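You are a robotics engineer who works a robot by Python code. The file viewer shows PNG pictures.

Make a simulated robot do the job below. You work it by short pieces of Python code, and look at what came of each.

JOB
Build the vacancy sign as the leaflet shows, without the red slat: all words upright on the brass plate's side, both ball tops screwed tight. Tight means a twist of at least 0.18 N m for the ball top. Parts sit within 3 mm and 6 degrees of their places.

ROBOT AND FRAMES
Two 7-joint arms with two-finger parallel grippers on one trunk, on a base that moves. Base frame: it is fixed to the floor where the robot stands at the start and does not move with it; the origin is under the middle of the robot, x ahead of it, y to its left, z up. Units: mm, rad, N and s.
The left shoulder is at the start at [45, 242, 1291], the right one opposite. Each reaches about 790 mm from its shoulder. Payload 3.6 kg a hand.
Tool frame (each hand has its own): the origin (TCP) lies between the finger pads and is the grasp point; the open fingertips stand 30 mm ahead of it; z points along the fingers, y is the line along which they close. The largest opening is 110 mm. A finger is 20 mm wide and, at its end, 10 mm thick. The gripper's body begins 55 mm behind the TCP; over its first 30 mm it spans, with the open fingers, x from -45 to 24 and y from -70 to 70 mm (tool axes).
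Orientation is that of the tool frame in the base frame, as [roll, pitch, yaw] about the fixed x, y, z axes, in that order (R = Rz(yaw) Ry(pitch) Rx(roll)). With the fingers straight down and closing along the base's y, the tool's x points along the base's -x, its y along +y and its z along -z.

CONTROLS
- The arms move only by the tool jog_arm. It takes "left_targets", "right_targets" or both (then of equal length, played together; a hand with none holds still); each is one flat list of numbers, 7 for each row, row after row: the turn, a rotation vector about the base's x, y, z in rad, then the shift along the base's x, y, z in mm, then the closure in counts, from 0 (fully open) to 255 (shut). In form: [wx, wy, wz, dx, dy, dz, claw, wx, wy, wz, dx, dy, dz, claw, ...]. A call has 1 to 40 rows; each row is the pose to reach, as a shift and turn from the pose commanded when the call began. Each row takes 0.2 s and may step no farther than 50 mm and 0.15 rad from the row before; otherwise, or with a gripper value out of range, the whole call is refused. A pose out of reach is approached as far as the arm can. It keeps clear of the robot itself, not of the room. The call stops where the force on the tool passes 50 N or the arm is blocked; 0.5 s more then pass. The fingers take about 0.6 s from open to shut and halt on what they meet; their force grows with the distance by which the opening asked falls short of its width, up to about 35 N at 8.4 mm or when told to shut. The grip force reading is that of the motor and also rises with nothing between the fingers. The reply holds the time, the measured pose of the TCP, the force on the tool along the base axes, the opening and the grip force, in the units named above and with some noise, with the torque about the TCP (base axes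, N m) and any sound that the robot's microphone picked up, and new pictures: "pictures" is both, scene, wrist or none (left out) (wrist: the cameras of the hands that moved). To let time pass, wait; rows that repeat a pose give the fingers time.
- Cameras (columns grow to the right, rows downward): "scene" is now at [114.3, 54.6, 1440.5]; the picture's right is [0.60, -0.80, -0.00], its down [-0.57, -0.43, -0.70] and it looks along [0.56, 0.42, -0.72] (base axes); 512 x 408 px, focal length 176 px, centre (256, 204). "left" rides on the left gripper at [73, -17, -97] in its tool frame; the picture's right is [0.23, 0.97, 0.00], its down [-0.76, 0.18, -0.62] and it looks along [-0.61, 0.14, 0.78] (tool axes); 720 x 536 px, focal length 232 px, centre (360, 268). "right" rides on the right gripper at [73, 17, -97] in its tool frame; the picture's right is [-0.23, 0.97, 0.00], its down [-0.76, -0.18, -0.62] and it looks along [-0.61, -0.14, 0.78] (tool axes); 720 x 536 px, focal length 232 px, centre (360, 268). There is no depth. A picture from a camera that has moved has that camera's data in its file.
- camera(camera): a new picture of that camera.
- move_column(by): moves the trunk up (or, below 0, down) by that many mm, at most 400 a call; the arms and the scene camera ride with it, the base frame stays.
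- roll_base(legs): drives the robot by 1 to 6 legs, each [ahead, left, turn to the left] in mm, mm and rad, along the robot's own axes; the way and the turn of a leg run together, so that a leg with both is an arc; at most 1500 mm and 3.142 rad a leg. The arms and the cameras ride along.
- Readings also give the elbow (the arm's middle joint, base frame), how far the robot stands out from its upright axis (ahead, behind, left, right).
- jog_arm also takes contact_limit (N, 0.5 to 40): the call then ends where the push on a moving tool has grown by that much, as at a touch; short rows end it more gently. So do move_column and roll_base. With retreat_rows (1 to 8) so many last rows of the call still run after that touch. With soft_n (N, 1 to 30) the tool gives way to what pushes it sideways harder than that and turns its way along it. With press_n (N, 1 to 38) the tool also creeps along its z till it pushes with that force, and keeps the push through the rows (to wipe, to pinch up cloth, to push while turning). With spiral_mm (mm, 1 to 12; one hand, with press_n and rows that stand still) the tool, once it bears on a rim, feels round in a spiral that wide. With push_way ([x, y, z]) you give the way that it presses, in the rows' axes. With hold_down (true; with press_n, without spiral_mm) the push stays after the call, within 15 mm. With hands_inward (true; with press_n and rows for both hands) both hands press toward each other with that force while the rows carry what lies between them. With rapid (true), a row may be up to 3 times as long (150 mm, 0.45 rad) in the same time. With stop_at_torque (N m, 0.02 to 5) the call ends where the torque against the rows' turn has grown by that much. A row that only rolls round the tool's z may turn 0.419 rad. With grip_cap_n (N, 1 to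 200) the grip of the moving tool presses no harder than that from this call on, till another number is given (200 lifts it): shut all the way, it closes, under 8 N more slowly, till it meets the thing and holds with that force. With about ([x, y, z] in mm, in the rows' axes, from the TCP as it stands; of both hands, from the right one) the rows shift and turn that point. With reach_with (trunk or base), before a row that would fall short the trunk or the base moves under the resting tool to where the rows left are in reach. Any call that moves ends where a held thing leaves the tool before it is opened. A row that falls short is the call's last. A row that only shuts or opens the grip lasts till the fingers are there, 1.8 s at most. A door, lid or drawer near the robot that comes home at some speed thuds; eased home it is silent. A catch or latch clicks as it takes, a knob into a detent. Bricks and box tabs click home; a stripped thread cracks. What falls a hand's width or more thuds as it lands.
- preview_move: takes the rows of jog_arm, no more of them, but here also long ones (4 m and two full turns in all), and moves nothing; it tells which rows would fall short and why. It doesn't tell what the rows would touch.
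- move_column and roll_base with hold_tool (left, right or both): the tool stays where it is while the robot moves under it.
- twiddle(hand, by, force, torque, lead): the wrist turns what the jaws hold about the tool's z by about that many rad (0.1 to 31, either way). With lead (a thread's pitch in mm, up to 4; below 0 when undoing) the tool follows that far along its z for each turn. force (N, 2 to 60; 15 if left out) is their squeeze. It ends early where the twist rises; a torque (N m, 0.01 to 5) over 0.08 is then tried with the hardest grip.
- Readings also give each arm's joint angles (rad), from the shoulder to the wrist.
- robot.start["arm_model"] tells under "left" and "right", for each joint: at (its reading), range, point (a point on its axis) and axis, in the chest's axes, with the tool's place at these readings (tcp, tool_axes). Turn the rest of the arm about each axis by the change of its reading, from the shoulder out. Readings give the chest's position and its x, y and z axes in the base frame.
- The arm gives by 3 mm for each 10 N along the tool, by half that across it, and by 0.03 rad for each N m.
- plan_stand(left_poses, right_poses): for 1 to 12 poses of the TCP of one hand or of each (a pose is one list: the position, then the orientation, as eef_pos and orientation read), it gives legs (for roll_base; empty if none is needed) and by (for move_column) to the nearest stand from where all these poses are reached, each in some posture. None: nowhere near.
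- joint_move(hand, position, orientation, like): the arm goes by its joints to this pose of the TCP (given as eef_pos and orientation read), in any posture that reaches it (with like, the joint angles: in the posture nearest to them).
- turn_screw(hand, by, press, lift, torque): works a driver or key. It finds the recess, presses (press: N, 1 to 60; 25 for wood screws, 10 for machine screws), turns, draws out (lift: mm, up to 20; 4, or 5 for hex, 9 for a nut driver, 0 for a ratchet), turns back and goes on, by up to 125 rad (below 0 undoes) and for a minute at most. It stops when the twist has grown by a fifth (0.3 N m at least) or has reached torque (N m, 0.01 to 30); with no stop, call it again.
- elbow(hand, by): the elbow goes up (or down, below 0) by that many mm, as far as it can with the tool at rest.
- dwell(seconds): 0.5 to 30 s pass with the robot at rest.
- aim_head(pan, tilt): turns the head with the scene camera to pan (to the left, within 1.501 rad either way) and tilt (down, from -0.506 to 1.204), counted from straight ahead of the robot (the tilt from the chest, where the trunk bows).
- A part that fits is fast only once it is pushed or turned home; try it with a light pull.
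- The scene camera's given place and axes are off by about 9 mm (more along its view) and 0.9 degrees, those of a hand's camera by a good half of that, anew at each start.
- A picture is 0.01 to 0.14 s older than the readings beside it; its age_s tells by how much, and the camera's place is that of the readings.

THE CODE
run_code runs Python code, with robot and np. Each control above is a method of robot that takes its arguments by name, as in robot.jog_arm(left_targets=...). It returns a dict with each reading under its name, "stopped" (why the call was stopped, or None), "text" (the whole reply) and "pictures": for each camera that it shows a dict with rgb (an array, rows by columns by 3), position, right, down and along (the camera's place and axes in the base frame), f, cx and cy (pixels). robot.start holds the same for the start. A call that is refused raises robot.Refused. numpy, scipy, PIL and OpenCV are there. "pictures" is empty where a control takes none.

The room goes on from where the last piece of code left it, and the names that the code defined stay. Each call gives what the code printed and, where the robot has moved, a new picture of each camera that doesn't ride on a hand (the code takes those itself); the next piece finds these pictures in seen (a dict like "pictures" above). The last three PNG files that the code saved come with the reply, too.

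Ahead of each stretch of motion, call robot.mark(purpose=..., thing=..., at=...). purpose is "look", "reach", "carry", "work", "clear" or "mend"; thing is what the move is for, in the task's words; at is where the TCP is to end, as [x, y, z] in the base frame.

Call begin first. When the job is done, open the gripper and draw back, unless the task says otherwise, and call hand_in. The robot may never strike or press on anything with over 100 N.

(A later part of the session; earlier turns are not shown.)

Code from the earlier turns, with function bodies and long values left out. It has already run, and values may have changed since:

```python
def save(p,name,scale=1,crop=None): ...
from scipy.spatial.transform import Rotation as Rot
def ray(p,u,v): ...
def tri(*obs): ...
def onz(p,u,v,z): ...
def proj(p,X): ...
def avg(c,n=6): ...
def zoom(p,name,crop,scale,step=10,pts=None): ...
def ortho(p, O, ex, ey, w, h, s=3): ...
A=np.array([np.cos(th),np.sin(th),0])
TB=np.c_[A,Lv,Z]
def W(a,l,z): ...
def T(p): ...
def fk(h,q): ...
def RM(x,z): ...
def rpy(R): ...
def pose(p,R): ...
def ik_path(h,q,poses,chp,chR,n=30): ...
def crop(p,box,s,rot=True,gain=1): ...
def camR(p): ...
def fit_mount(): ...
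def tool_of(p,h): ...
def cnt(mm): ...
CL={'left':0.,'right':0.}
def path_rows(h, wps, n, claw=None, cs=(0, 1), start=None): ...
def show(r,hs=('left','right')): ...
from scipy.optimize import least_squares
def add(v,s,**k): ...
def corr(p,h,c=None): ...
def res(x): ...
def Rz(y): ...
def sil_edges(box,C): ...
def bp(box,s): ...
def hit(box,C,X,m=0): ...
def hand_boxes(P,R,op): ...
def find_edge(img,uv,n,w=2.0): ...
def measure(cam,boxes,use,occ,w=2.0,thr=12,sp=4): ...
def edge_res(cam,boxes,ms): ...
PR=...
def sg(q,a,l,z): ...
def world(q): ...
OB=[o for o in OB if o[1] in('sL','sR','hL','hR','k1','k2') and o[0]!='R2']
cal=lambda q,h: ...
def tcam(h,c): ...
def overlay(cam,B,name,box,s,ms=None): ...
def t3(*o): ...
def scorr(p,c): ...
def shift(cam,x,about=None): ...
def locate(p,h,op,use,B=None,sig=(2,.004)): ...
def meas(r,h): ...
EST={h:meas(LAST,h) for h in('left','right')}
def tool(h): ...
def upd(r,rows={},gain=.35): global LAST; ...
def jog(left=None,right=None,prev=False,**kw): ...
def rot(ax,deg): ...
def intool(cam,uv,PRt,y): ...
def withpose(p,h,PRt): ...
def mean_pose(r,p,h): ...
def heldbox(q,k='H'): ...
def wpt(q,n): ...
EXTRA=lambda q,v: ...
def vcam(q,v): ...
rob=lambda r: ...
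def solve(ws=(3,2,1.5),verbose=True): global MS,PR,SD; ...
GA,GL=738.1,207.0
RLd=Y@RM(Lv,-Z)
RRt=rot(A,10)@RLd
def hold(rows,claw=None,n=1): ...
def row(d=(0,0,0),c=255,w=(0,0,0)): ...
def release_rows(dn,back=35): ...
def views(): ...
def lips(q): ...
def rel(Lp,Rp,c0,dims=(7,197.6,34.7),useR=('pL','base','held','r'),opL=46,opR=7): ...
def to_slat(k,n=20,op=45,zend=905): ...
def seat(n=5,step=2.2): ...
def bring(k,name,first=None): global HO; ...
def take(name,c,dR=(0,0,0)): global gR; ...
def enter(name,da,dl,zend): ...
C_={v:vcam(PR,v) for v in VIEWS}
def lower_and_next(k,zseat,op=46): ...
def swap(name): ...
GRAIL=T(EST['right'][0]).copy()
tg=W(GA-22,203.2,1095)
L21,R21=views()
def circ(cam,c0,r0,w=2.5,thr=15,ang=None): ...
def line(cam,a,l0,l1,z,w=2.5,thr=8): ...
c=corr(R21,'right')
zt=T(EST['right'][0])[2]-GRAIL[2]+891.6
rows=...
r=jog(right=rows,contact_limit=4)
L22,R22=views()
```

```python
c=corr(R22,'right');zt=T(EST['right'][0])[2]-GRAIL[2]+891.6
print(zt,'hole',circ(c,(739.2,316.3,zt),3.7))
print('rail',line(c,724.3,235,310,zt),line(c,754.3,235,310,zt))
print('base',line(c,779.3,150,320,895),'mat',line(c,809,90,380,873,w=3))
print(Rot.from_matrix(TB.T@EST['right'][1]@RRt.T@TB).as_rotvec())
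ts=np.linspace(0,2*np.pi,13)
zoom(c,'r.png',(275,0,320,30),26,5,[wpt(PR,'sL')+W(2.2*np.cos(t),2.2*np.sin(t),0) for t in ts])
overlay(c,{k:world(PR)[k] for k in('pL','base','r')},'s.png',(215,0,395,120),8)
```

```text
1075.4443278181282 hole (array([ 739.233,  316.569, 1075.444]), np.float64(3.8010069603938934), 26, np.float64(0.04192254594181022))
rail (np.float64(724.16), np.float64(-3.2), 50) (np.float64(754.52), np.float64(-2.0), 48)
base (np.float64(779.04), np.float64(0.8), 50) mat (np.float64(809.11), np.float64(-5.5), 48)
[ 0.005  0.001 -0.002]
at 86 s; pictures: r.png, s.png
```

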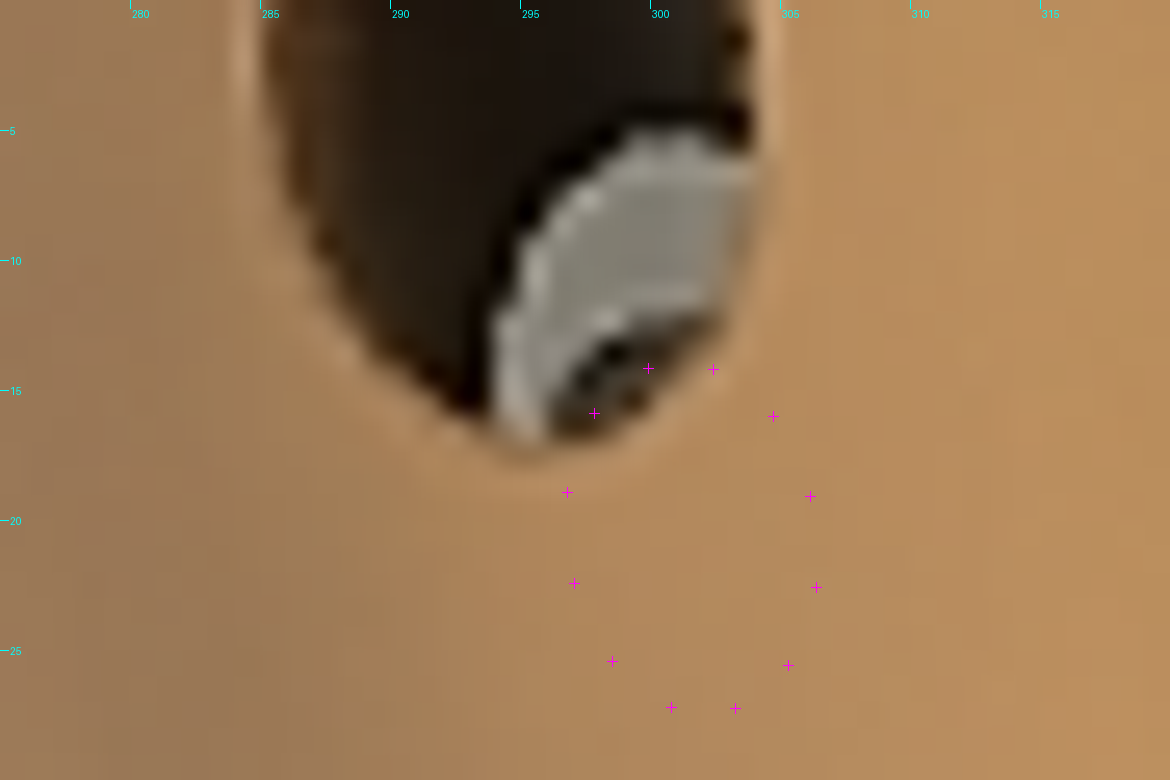

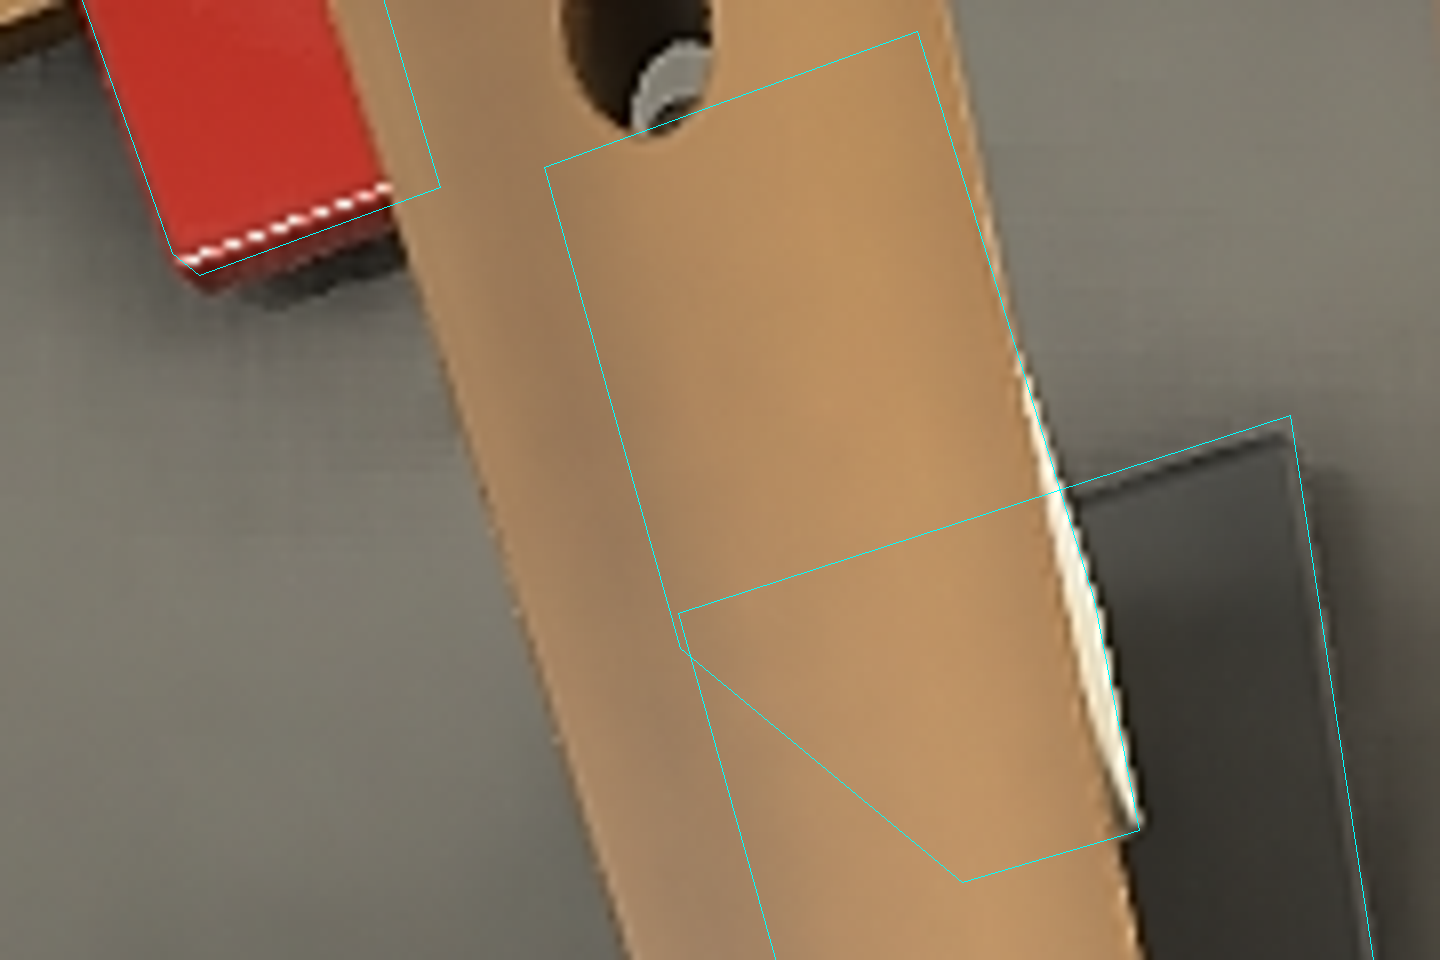

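```python
robot.mark(purpose="carry",thing="top rail",at=W(GA,203.2,1067.5).tolist())
rows=[row((-1.1,-.7,z),w=(-.003,0,0)) for z in(0,-.5,-1.5,-3,-5,-8,-12,-16,-19.5,-21.5,-23,-24.5,-26,-27.5)]
r=jog(right=rows,contact_limit=4)
L22,R22=views();c=corr(R22,'right')
zoom(c,'r.png',(275,0,320,30),26,5,[wpt(PR,'sL')+W(2.2*np.cos(t),2.2*np.sin(t),0) for t in ts])
zoom(corr(L22,'left'),'l.png',(280,190,420,310),9,10,[wpt(PR,'sL'),wpt(PR,'sR')])
```

```text
left est [ 639.5  445.6 1071.4] meas-pred [-1.1  1.  -1.1] [ 1. -1.  3.] F [ 0.1 -0.2 -0.1] M [-0.01  0.02  0.04] open 79.6 grip 0.0 q [ 0.72  0.96 -1.41  2.24 -0.69 -0.91  0.45] elb [ 376.  809. 1134.]
  right est [ 737.9  202.2 1068.6] meas-pred [-0.3 -0.8  5.2] [2. 2. 1.] F [-1.4 -0.4 -1.3] M [-0.01  0.   -0.01] open 28.6 grip 34.7 q [ 1.68  0.5  -1.75  1.42 -1.84  1.52 -1.12] elb [ 542.  -37. 1296.]
t 89.6 stopped stopped in row 13 (right hand): the force on the tool changed by as much as was asked; the commanded pose now lies on the row's line, as far along as the tool got
  * stopped in row 13 (right hand): the force on the tool changed by as much as was asked; the commanded pose now lies on the row's line, as far along as the tool got
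at 90 s; pictures: scene, r.png, l.png
```

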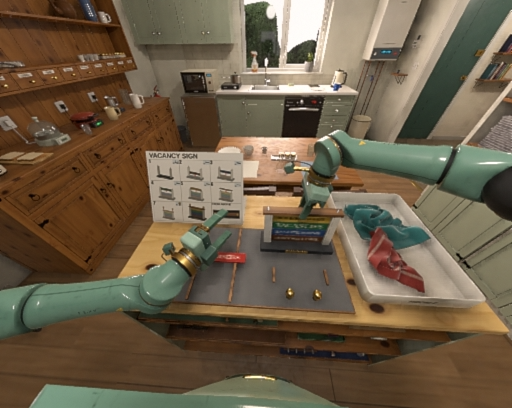

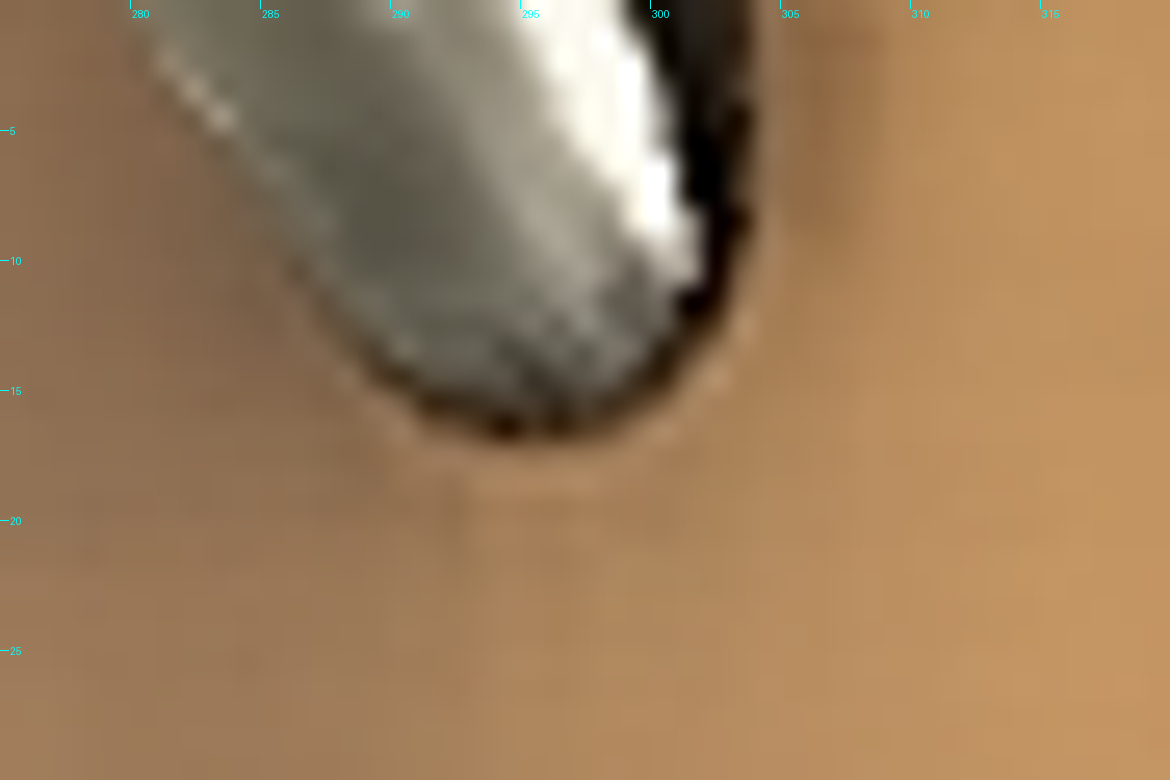

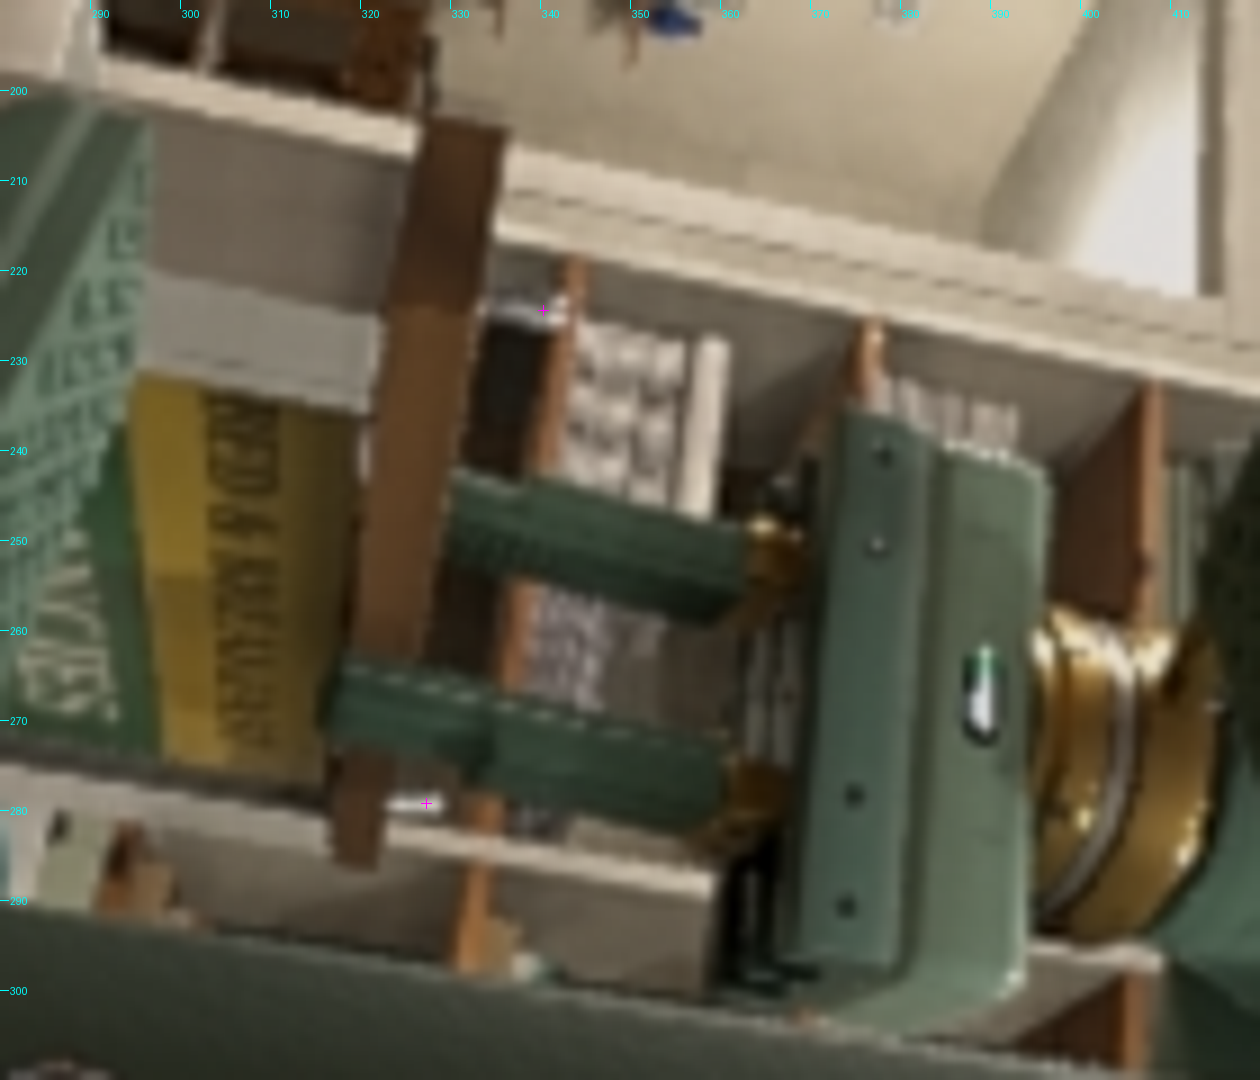

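```python
B1=np.array([545.3,244.7]);B2=np.array([544.7,164.1])
CL['right']=cnt(44)
rr=np.r_[[row(c=cnt(44))],path_rows('right',[(W(738,202,1115),RRt),(W(655,220,1100),rot(A,6)@RLd),(W(*B1,985),RLd),(W(*B1,935),RLd)],16)]
if jog(right=rr,prev=True):
    robot.mark(purpose="reach",thing="ball top",at=W(*B1,912).tolist())
    r=jog(right=rr)
    L23,R23=views();save(R23,'r.png',1.5)
    zoom(corr(R23,'right'),'s.png',(300,180,420,300),9,10,[W(*B1,897.3)]+[W(B1[0]+13*np.cos(t),B1[1]+13*np.sin(t),897.3) for t in ts]+[W(B1[0]+9*np.cos(t),B1[1]+9*np.sin(t),873) for t in ts[:7]])
```

```text
every row is in reach
  left est [ 639.5  445.6 1071.4] meas-pred [-0.9  1.1 -1.2] [1. 0. 3.] F [-0.7  0.  -0.2] M [ 0.01 -0.   -0.01] open 79.6 grip 0.1 q [ 0.72  0.96 -1.41  2.24 -0.69 -0.91  0.45] elb [ 376.  809. 1134.]
  right est [542.8 244.5 932.9] meas-pred [-2.5 -0.2 -2.1] [-2. -4. -6.] F [ 0.1 -0.4 -0.1] M [ 0.03 -0.06 -0.01] open 43.9 grip 0.0 q [ 1.47  0.44 -1.97  2.01 -2.35  1.45 -0.31] elb [ 542.  -22. 1232.]
t 93.6 stopped None
at 94 s; pictures: scene, r.png, s.png
```

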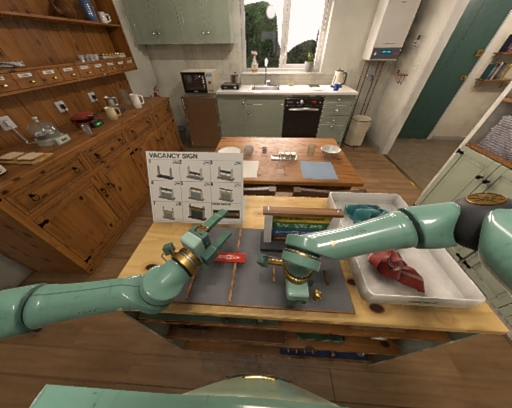

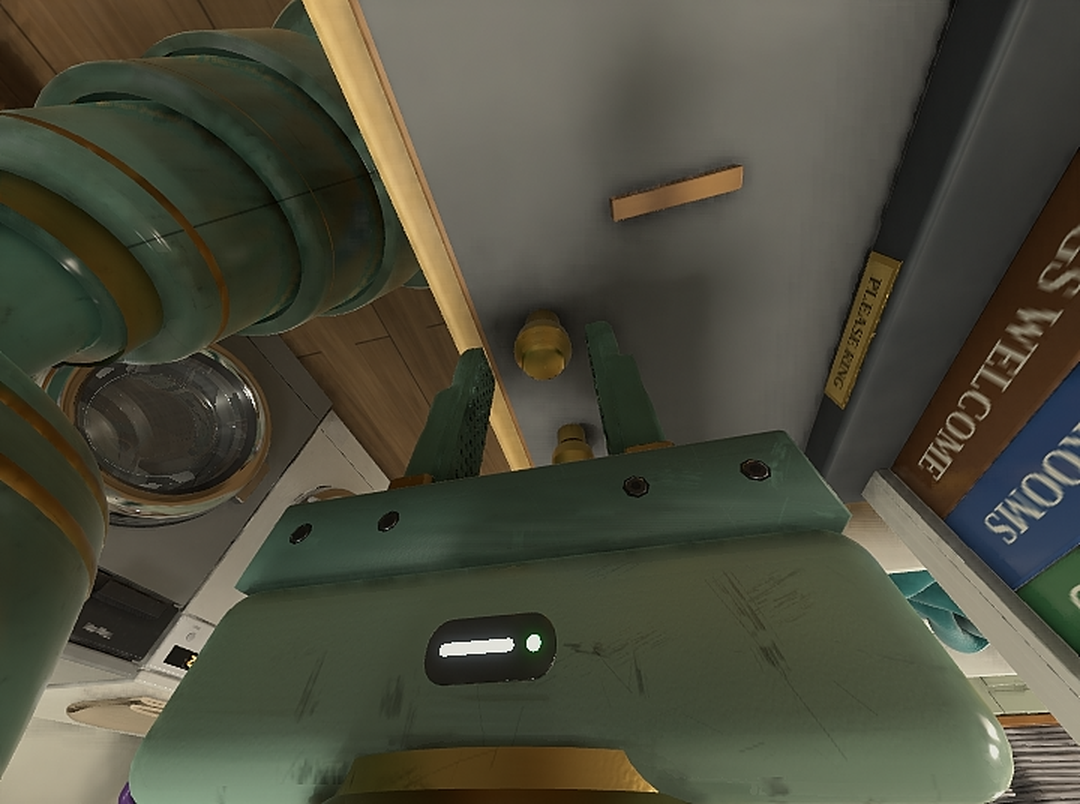

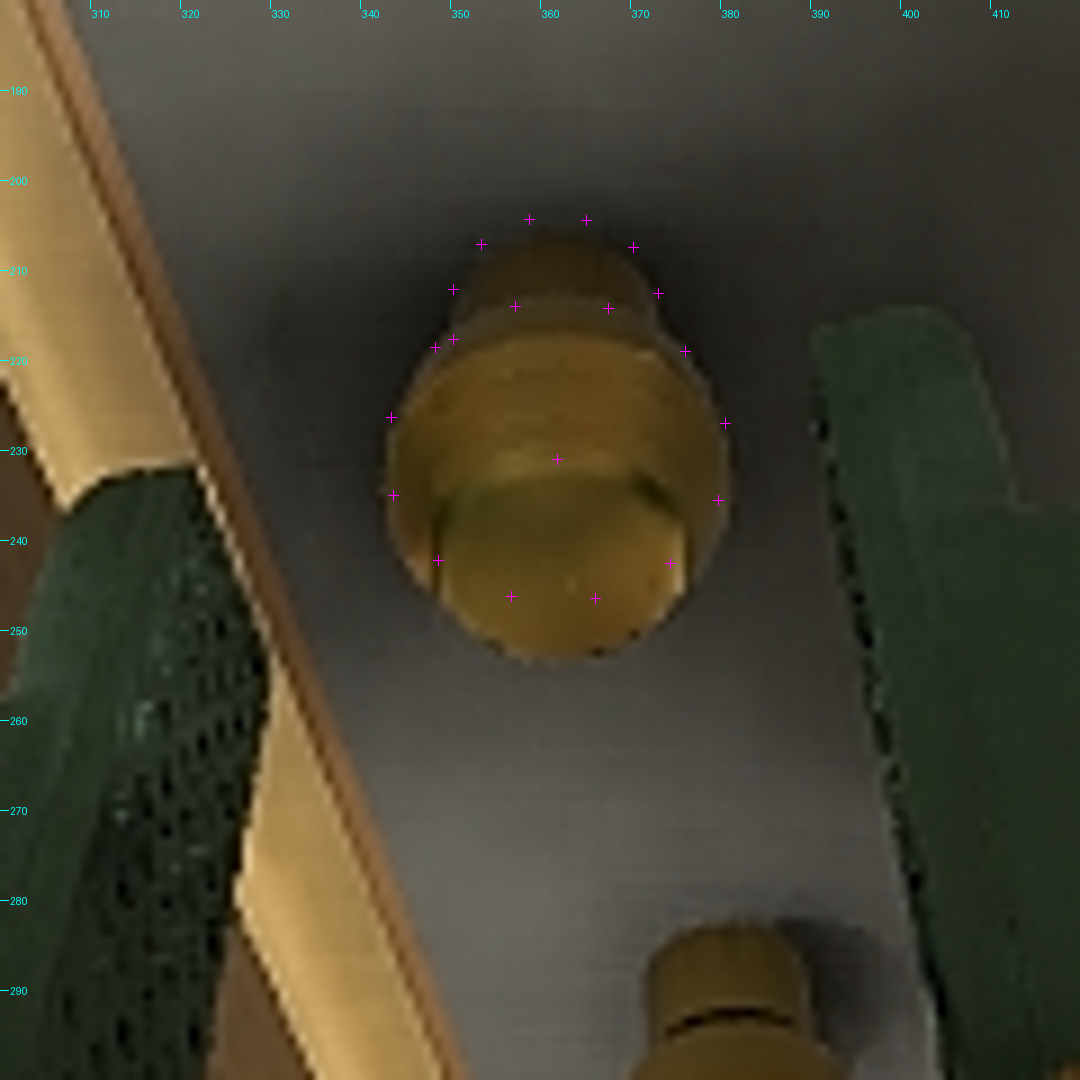

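```python
r=jog(right=hold(path_rows('right',[(W(545.0,244.3,911),RLd)],4,cnt(36)),255))
GB1=T(EST['right'][0]).copy()
L24,R24=views()
zoom(corr(R24,'right'),'s.png',(300,190,420,310),9,10,[W(*B1,897.3)])
assert 22<r['right_opening']<29
SL=T(wpt(PR,'sL'));SR=T(wpt(PR,'sR'));print(SL,SR)
zc=1063+GB1[2]-873
robot.mark(purpose="carry",thing="ball top",at=W(SL[0],SL[1],zc).tolist())
r=jog(right=path_rows('right',[(W(546,245,970),RLd),(W(640,285,zc+30),RLd),(W(SL[0],SL[1],zc+40),RLd),(W(SL[0],SL[1],zc+25),RLd)],16))
L25,R25=views();save(R25,'r.png',1.5)
zoom(corr(R25,'right'),'l.png',(300,170,420,290),9,10,[W(*SL)])
```

```text
left est [ 639.5  445.6 1071.4] meas-pred [-1.   1.1 -1.2] [ 1. -1.  3.] F [0.1 1.  0.3] M [0.03 0.01 0.03] open 79.6 grip 0.0 q [ 0.72  0.96 -1.41  2.24 -0.69 -0.91  0.45] elb [ 376.  809. 1134.]
  right est [545.1 244.5 911.3] meas-pred [0.4 0.6 0.9] [-2. -3.  6.] F [ 0.6 -0.   0.9] M [-0.01 -0.04  0.03] open 25.1 grip 35.1 q [ 1.43  0.43 -1.99  1.96 -2.37  1.41 -0.32] elb [ 541.  -22. 1218.]
t 95.3 stopped None
[ 738.391  315.899 1063.128] [ 737.94    98.127 1063.128]
  left est [ 639.5  445.6 1071.4] meas-pred [-0.8  1.1 -1.2] [1. 0. 3.] F [ 0.2 -0.1 -0.1] M [0.02 0.01 0.  ] open 79.6 grip 0.0 q [ 0.72  0.96 -1.41  2.24 -0.69 -0.91  0.45] elb [ 376.  809. 1134.]
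  right est [ 741.3  317.2 1127.7] meas-pred [2.9 1.3 1.4] [-1.  1.  7.] F [ 0.1 -1.4 -0.7] M [ 0.01 -0.01  0.02] open 25.1 grip 34.8 q [ 1.83  0.07 -1.81  1.11 -1.85  1.76 -1.11] elb [ 565.   90. 1344.]
t 99.0 stopped None
at 99 s; pictures: scene, s.png, r.png, l.png
```

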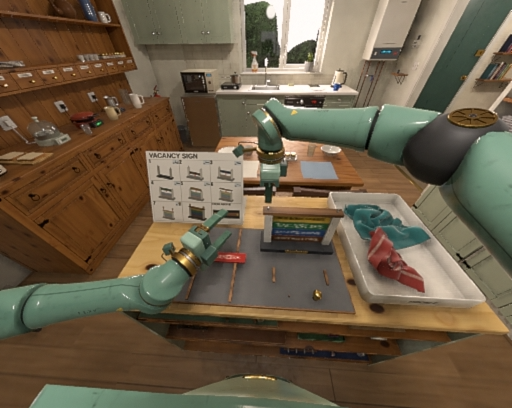

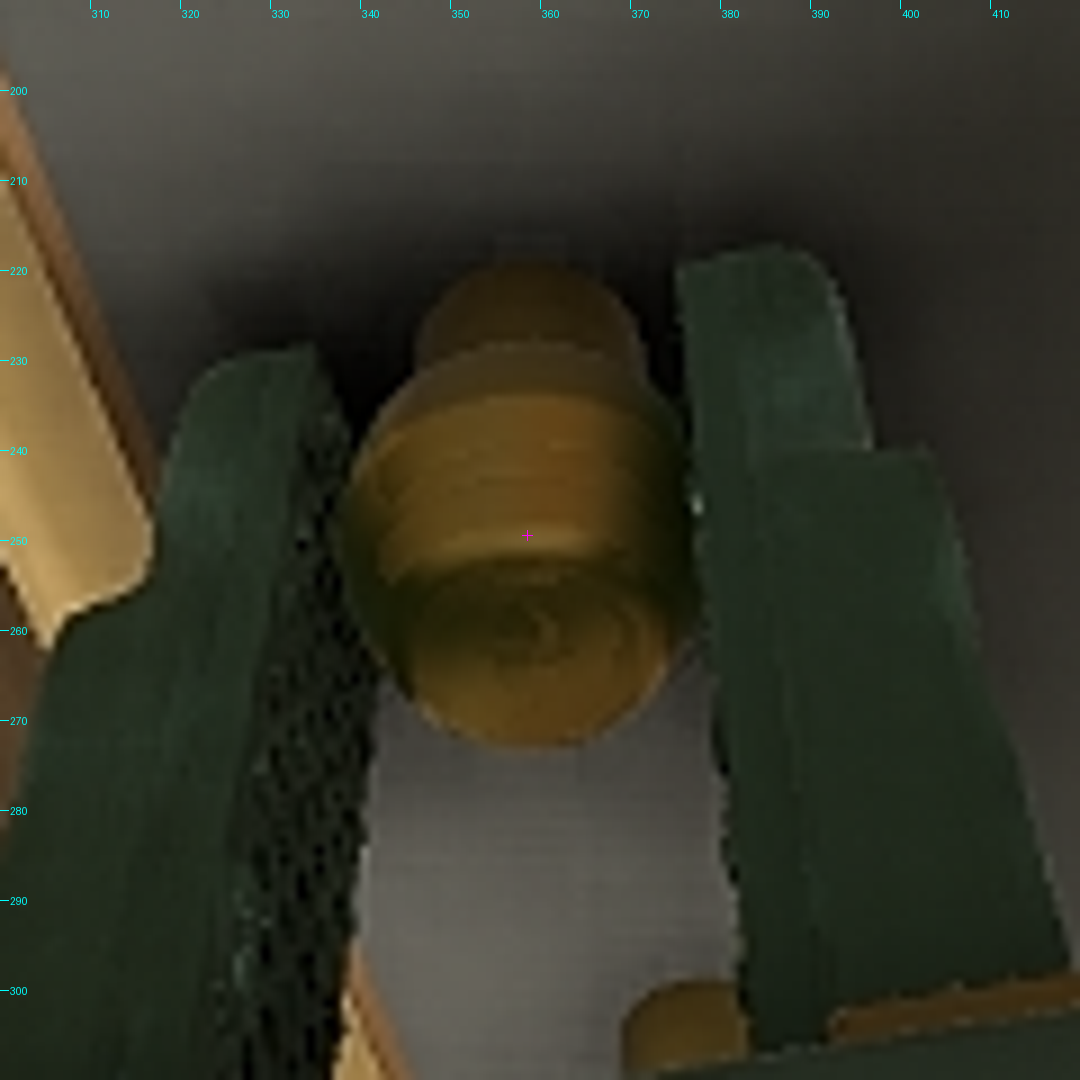

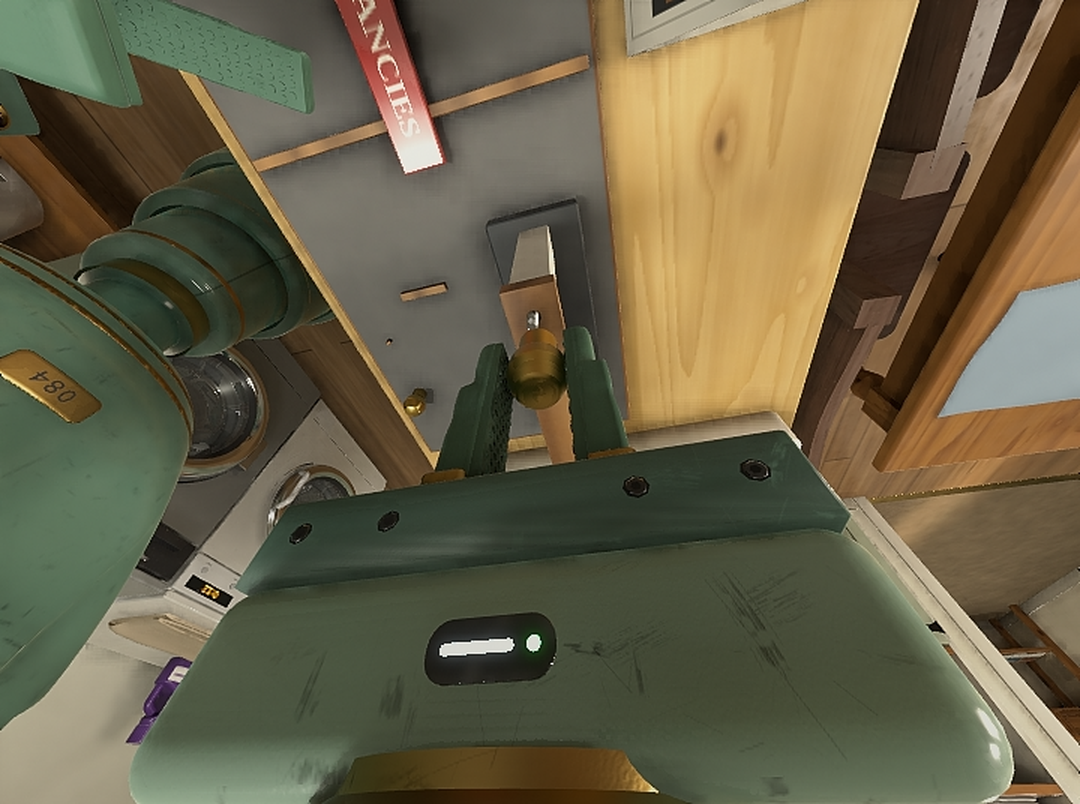

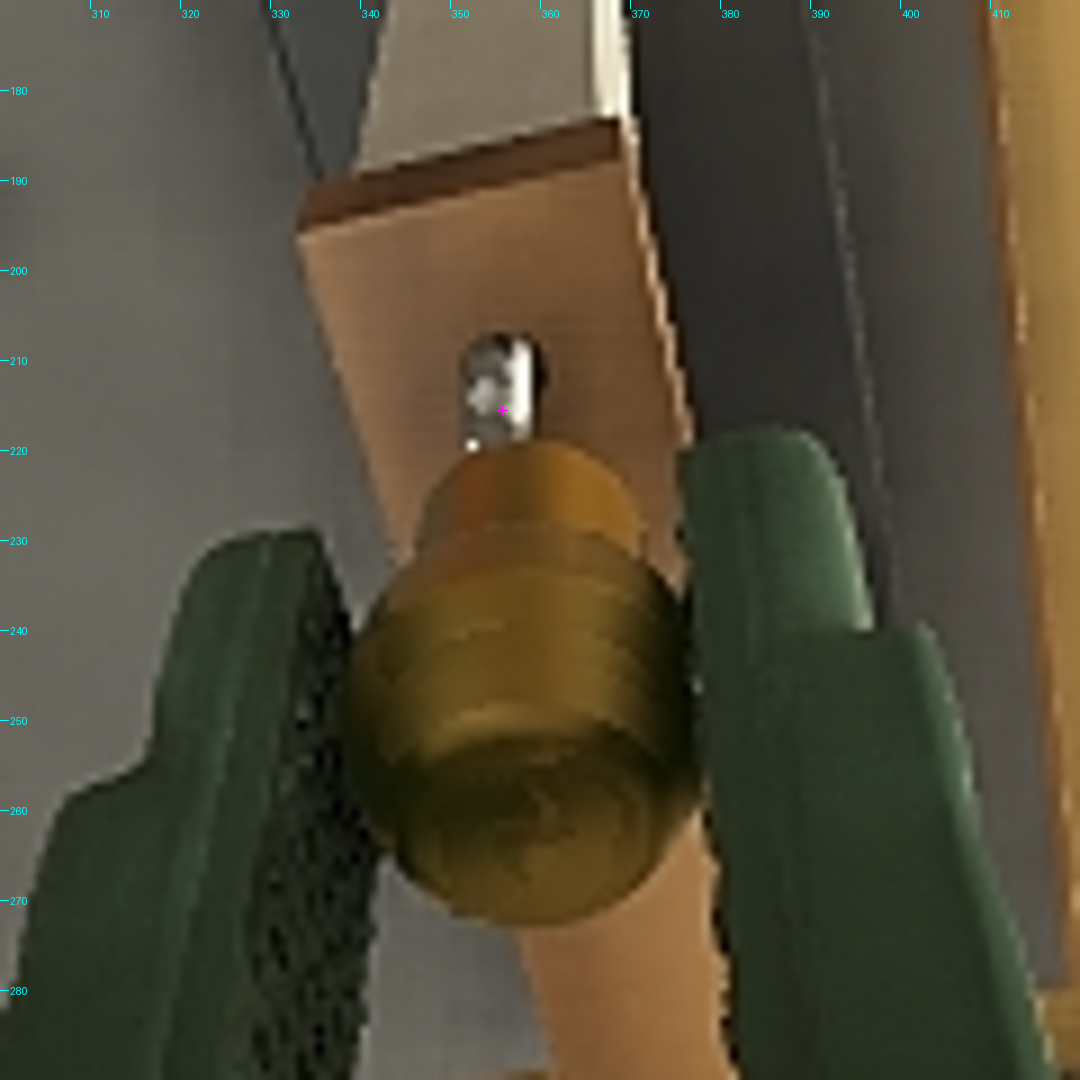

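```python
def ballcheck(Rp,Lp,S,G):
    c=corr(Rp,'right');e=T(EST['right'][0]);zb=e[2]-(G[2]-873)
    n=circ(c,(e[0],e[1],zb),8.5,ang=np.radians(np.linspace(5,145,25)),thr=8);print('tcp',e,'neck',n)
    print('rail',line(c,S[0]-15,S[1]-5,S[1]+14,1052.5),line(c,S[0]+15,S[1]-5,S[1]+14,1052.5))
    print('tilt',Rot.from_matrix(TB.T@EST['right'][1]@RLd.T@TB).as_rotvec())
    zoom(c,'r.png',(335,195,385,245),20,5,[W(S[0]+3*np.cos(t),S[1]+3*np.sin(t),z) for t in ts[:7] for z in(1052.5,1062.5)]+[W(n[0][0]+n[1]*np.cos(t),n[0][1]+n[1]*np.sin(t),zb) for t in ts[:7]])
    cl=corr(Lp,'left');u=proj(cl,W(*S)).astype(int)
    zoom(cl,'l.png',(u[0]-20,u[1]-25,u[0]+60,u[1]+35),14,5,[W(*S),W(S[0],S[1],1052.5),W(*n[0])])
    return n[0]
n=ballcheck(R25,L25,SL,GB1)
c=corr(R25,'right');print(T(onz(c,355.1,211,1052.5)),T(onz(c,356,211.3,1052.5)),T(onz(c,333,196.3,1052.5)),T(onz(c,369.3,187.3,1052.5)))
```

```text
tcp [ 741.333  317.16  1127.729] neck (array([ 741.369,  317.194, 1089.397]), np.float64(8.577512690733903), 25, np.float64(0.07444567347091358))
rail (np.float64(723.71), np.float64(5.0), 50) (np.float64(752.84), np.float64(-7.8), 50)
tilt [-0.001  0.001  0.007]
[ 737.358  315.051 1052.5  ] [ 738.022  314.624 1052.5  ] [ 723.221  331.177 1052.5  ] [ 752.82   331.705 1052.5  ]
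at 99 s; pictures: r.png, l.png
```

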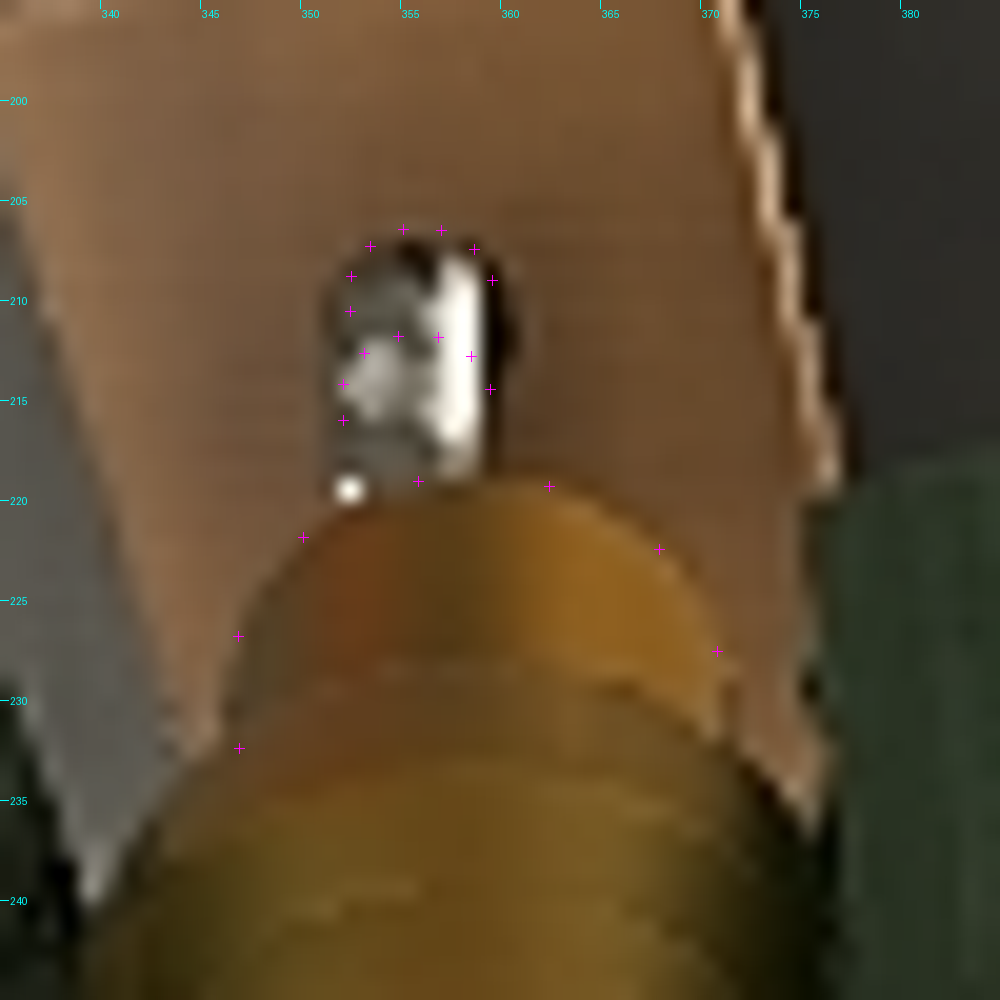

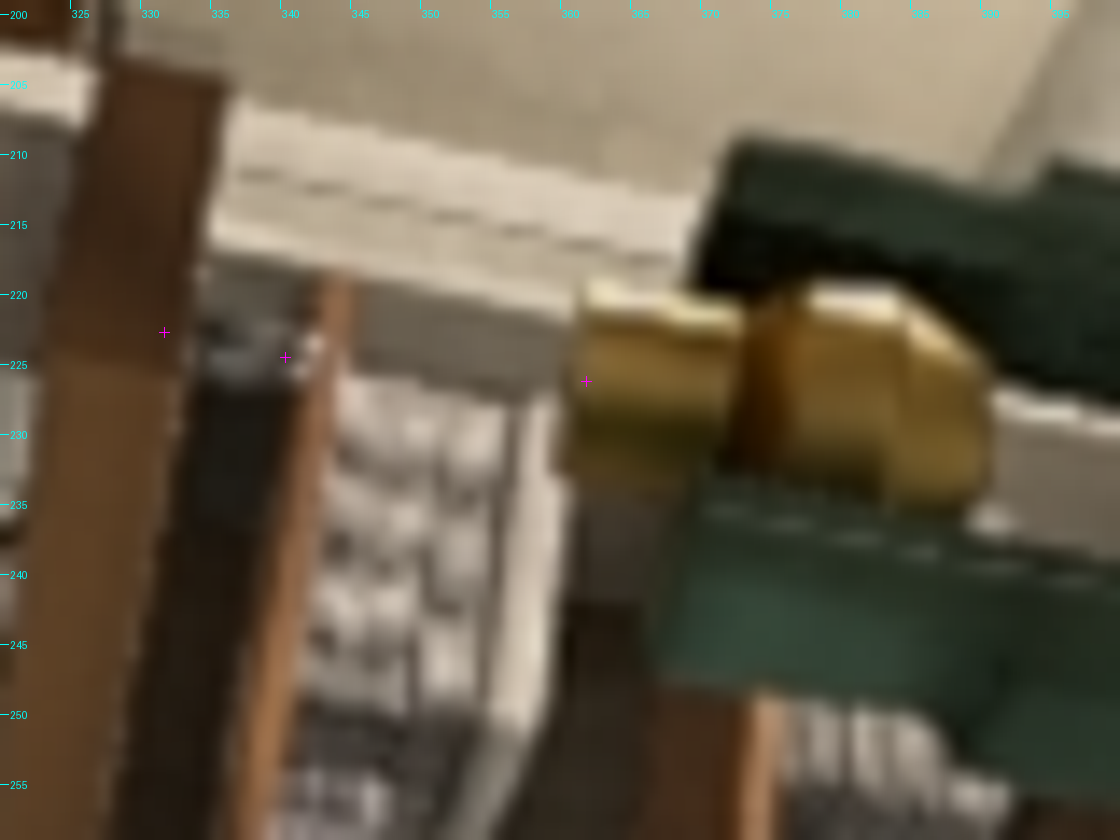

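```python
r=jog(right=[row((-1.5,-.4,-4),w=(0,0,-.003)),row((-3.2,-.9,-11),w=(0,0,-.006)),row((-3.2,-.9,-17),w=(0,0,-.006)),row((-3.2,-.9,-20),w=(0,0,-.006))])
L26,R26=views()
n=ballcheck(R26,L26,SL,GB1)
zoom(corr(R26,'right'),'s.png',(315,180,395,250),14,5,[W(a,332.4,1052.8) for a in(723.6,753.2)])
```

```text
left est [ 639.5  445.6 1071.4] meas-pred [-0.8  1.2 -1.2] [1. 0. 3.] F [-0.4 -0.2  0.1] M [-0.02  0.   -0.01] open 79.6 grip 0.1 q [ 0.72  0.96 -1.41  2.24 -0.69 -0.91  0.45] elb [ 376.  809. 1134.]
  right est [ 738.1  315.8 1107.6] meas-pred [-0.  -1.4 -0.4] [-2.  1. -4.] F [ 0.1  1.  -0.7] M [ 0.02 -0.    0.02] open 25.1 grip 34.2 q [ 1.79  0.09 -1.81  1.14 -1.86  1.72 -1.06] elb [ 566.   90. 1333.]
t 100.1 stopped None
tcp [ 738.125  315.77  1107.586] neck (array([ 738.071,  315.383, 1069.255]), np.float64(8.84602485383299), 25, np.float64(0.03484269180957433))
rail (np.float64(724.2), np.float64(3.5), 50) (np.float64(753.78), np.float64(-4.6), 50)
tilt [-0.002  0.001 -0.001]
at 100 s; pictures: scene, r.png, l.png, s.png
```

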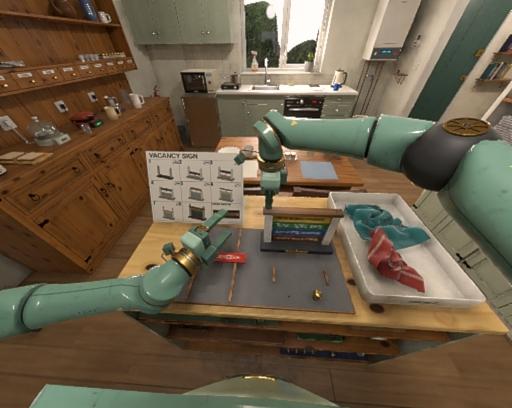

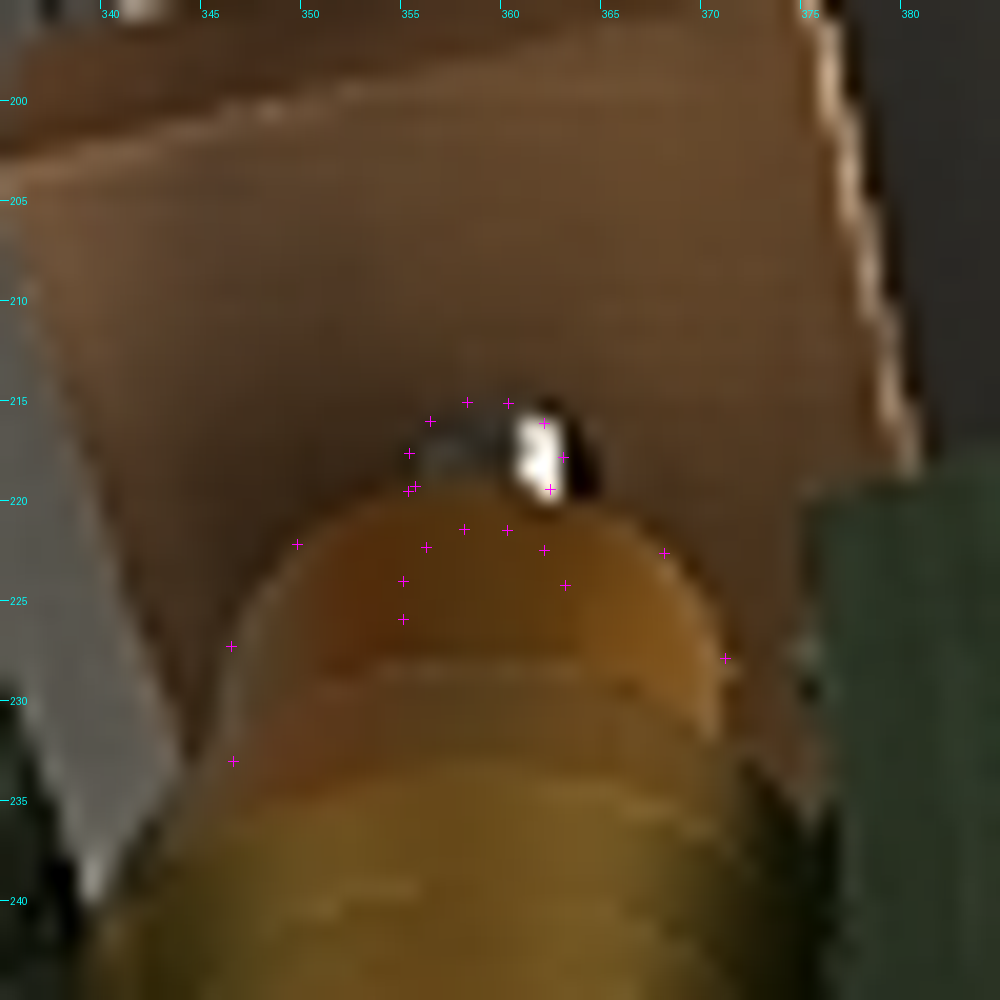

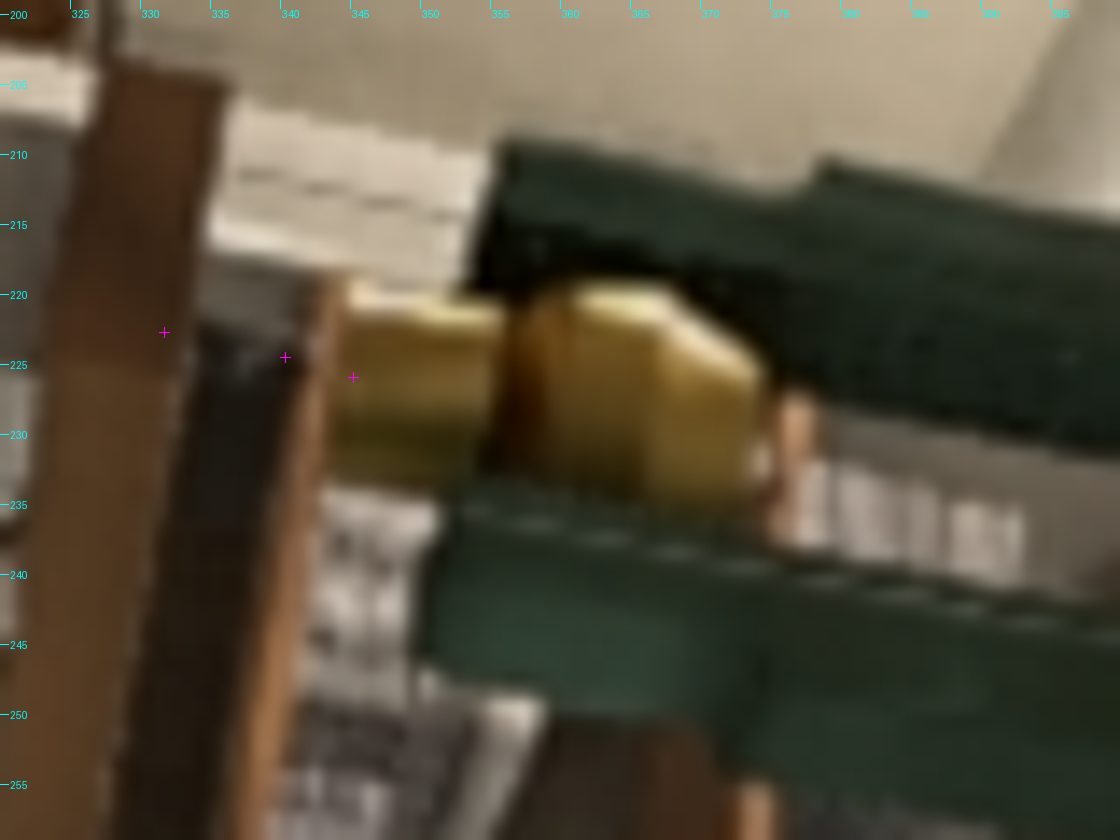

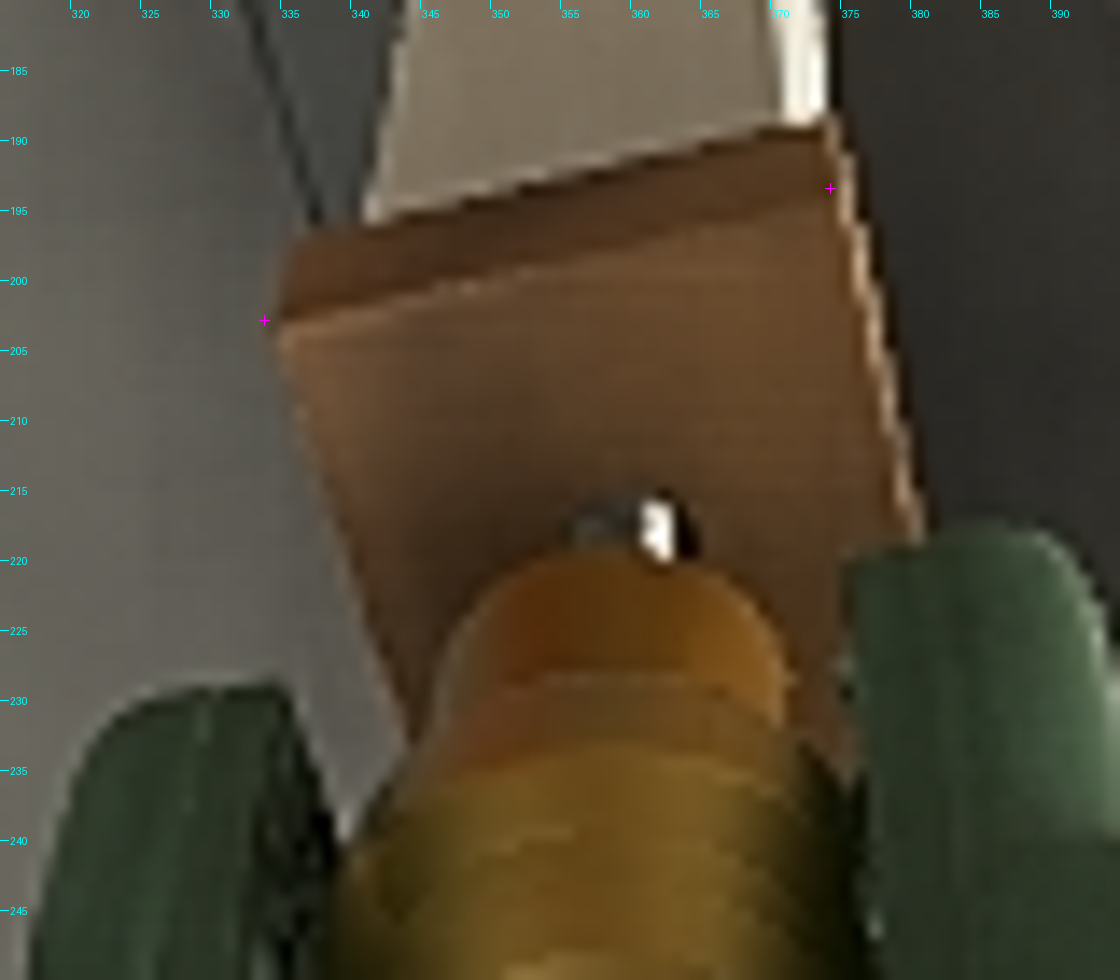

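```python
r=jog(right=[row((.4,.3,-z)) for z in(1,2.2,3.4,4.6,5.8,7,8.2,9.4,10.6,11.8,13,14.2)],contact_limit=4)
L27,R27=views()
n=ballcheck(R27,L27,SL,GB1)
```

```text
left est [ 639.5  445.6 1071.4] meas-pred [-0.8  1.3 -1.3] [1. 0. 3.] F [-0.6 -0.3 -0.4] M [ 0.01 -0.01  0.02] open 79.6 grip 0.1 q [ 0.72  0.96 -1.41  2.24 -0.69 -0.91  0.45] elb [ 376.  809. 1134.]
  right est [ 736.7  316.9 1098.2] meas-pred [-1.8  0.9  4.8] [-0. -3. -2.] F [ 0.6  0.5 -0.1] M [ 0.04 -0.07  0.01] open 25.1 grip 35.2 q [ 1.77  0.09 -1.82  1.14 -1.87  1.7  -1.05] elb [ 566.   87. 1328.]
t 102.4 stopped stopped in row 9 (right hand): the force on the tool changed by as much as was asked; the commanded pose now lies on the row's line, as far along as the tool got
  * stopped in row 9 (right hand): the force on the tool changed by as much as was asked; the commanded pose now lies on the row's line, as far along as the tool got
tcp [ 736.705  316.927 1098.17 ] neck (array([ 736.828,  316.477, 1059.839]), np.float64(8.842824675010055), 23, np.float64(0.03635149452023256))
rail (np.float64(722.51), np.float64(1.2), 50) (np.float64(749.25), np.float64(-29.7), 34)
tilt [-0.002 -0.002 -0.003]
at 102 s; pictures: scene, r.png, l.png
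```

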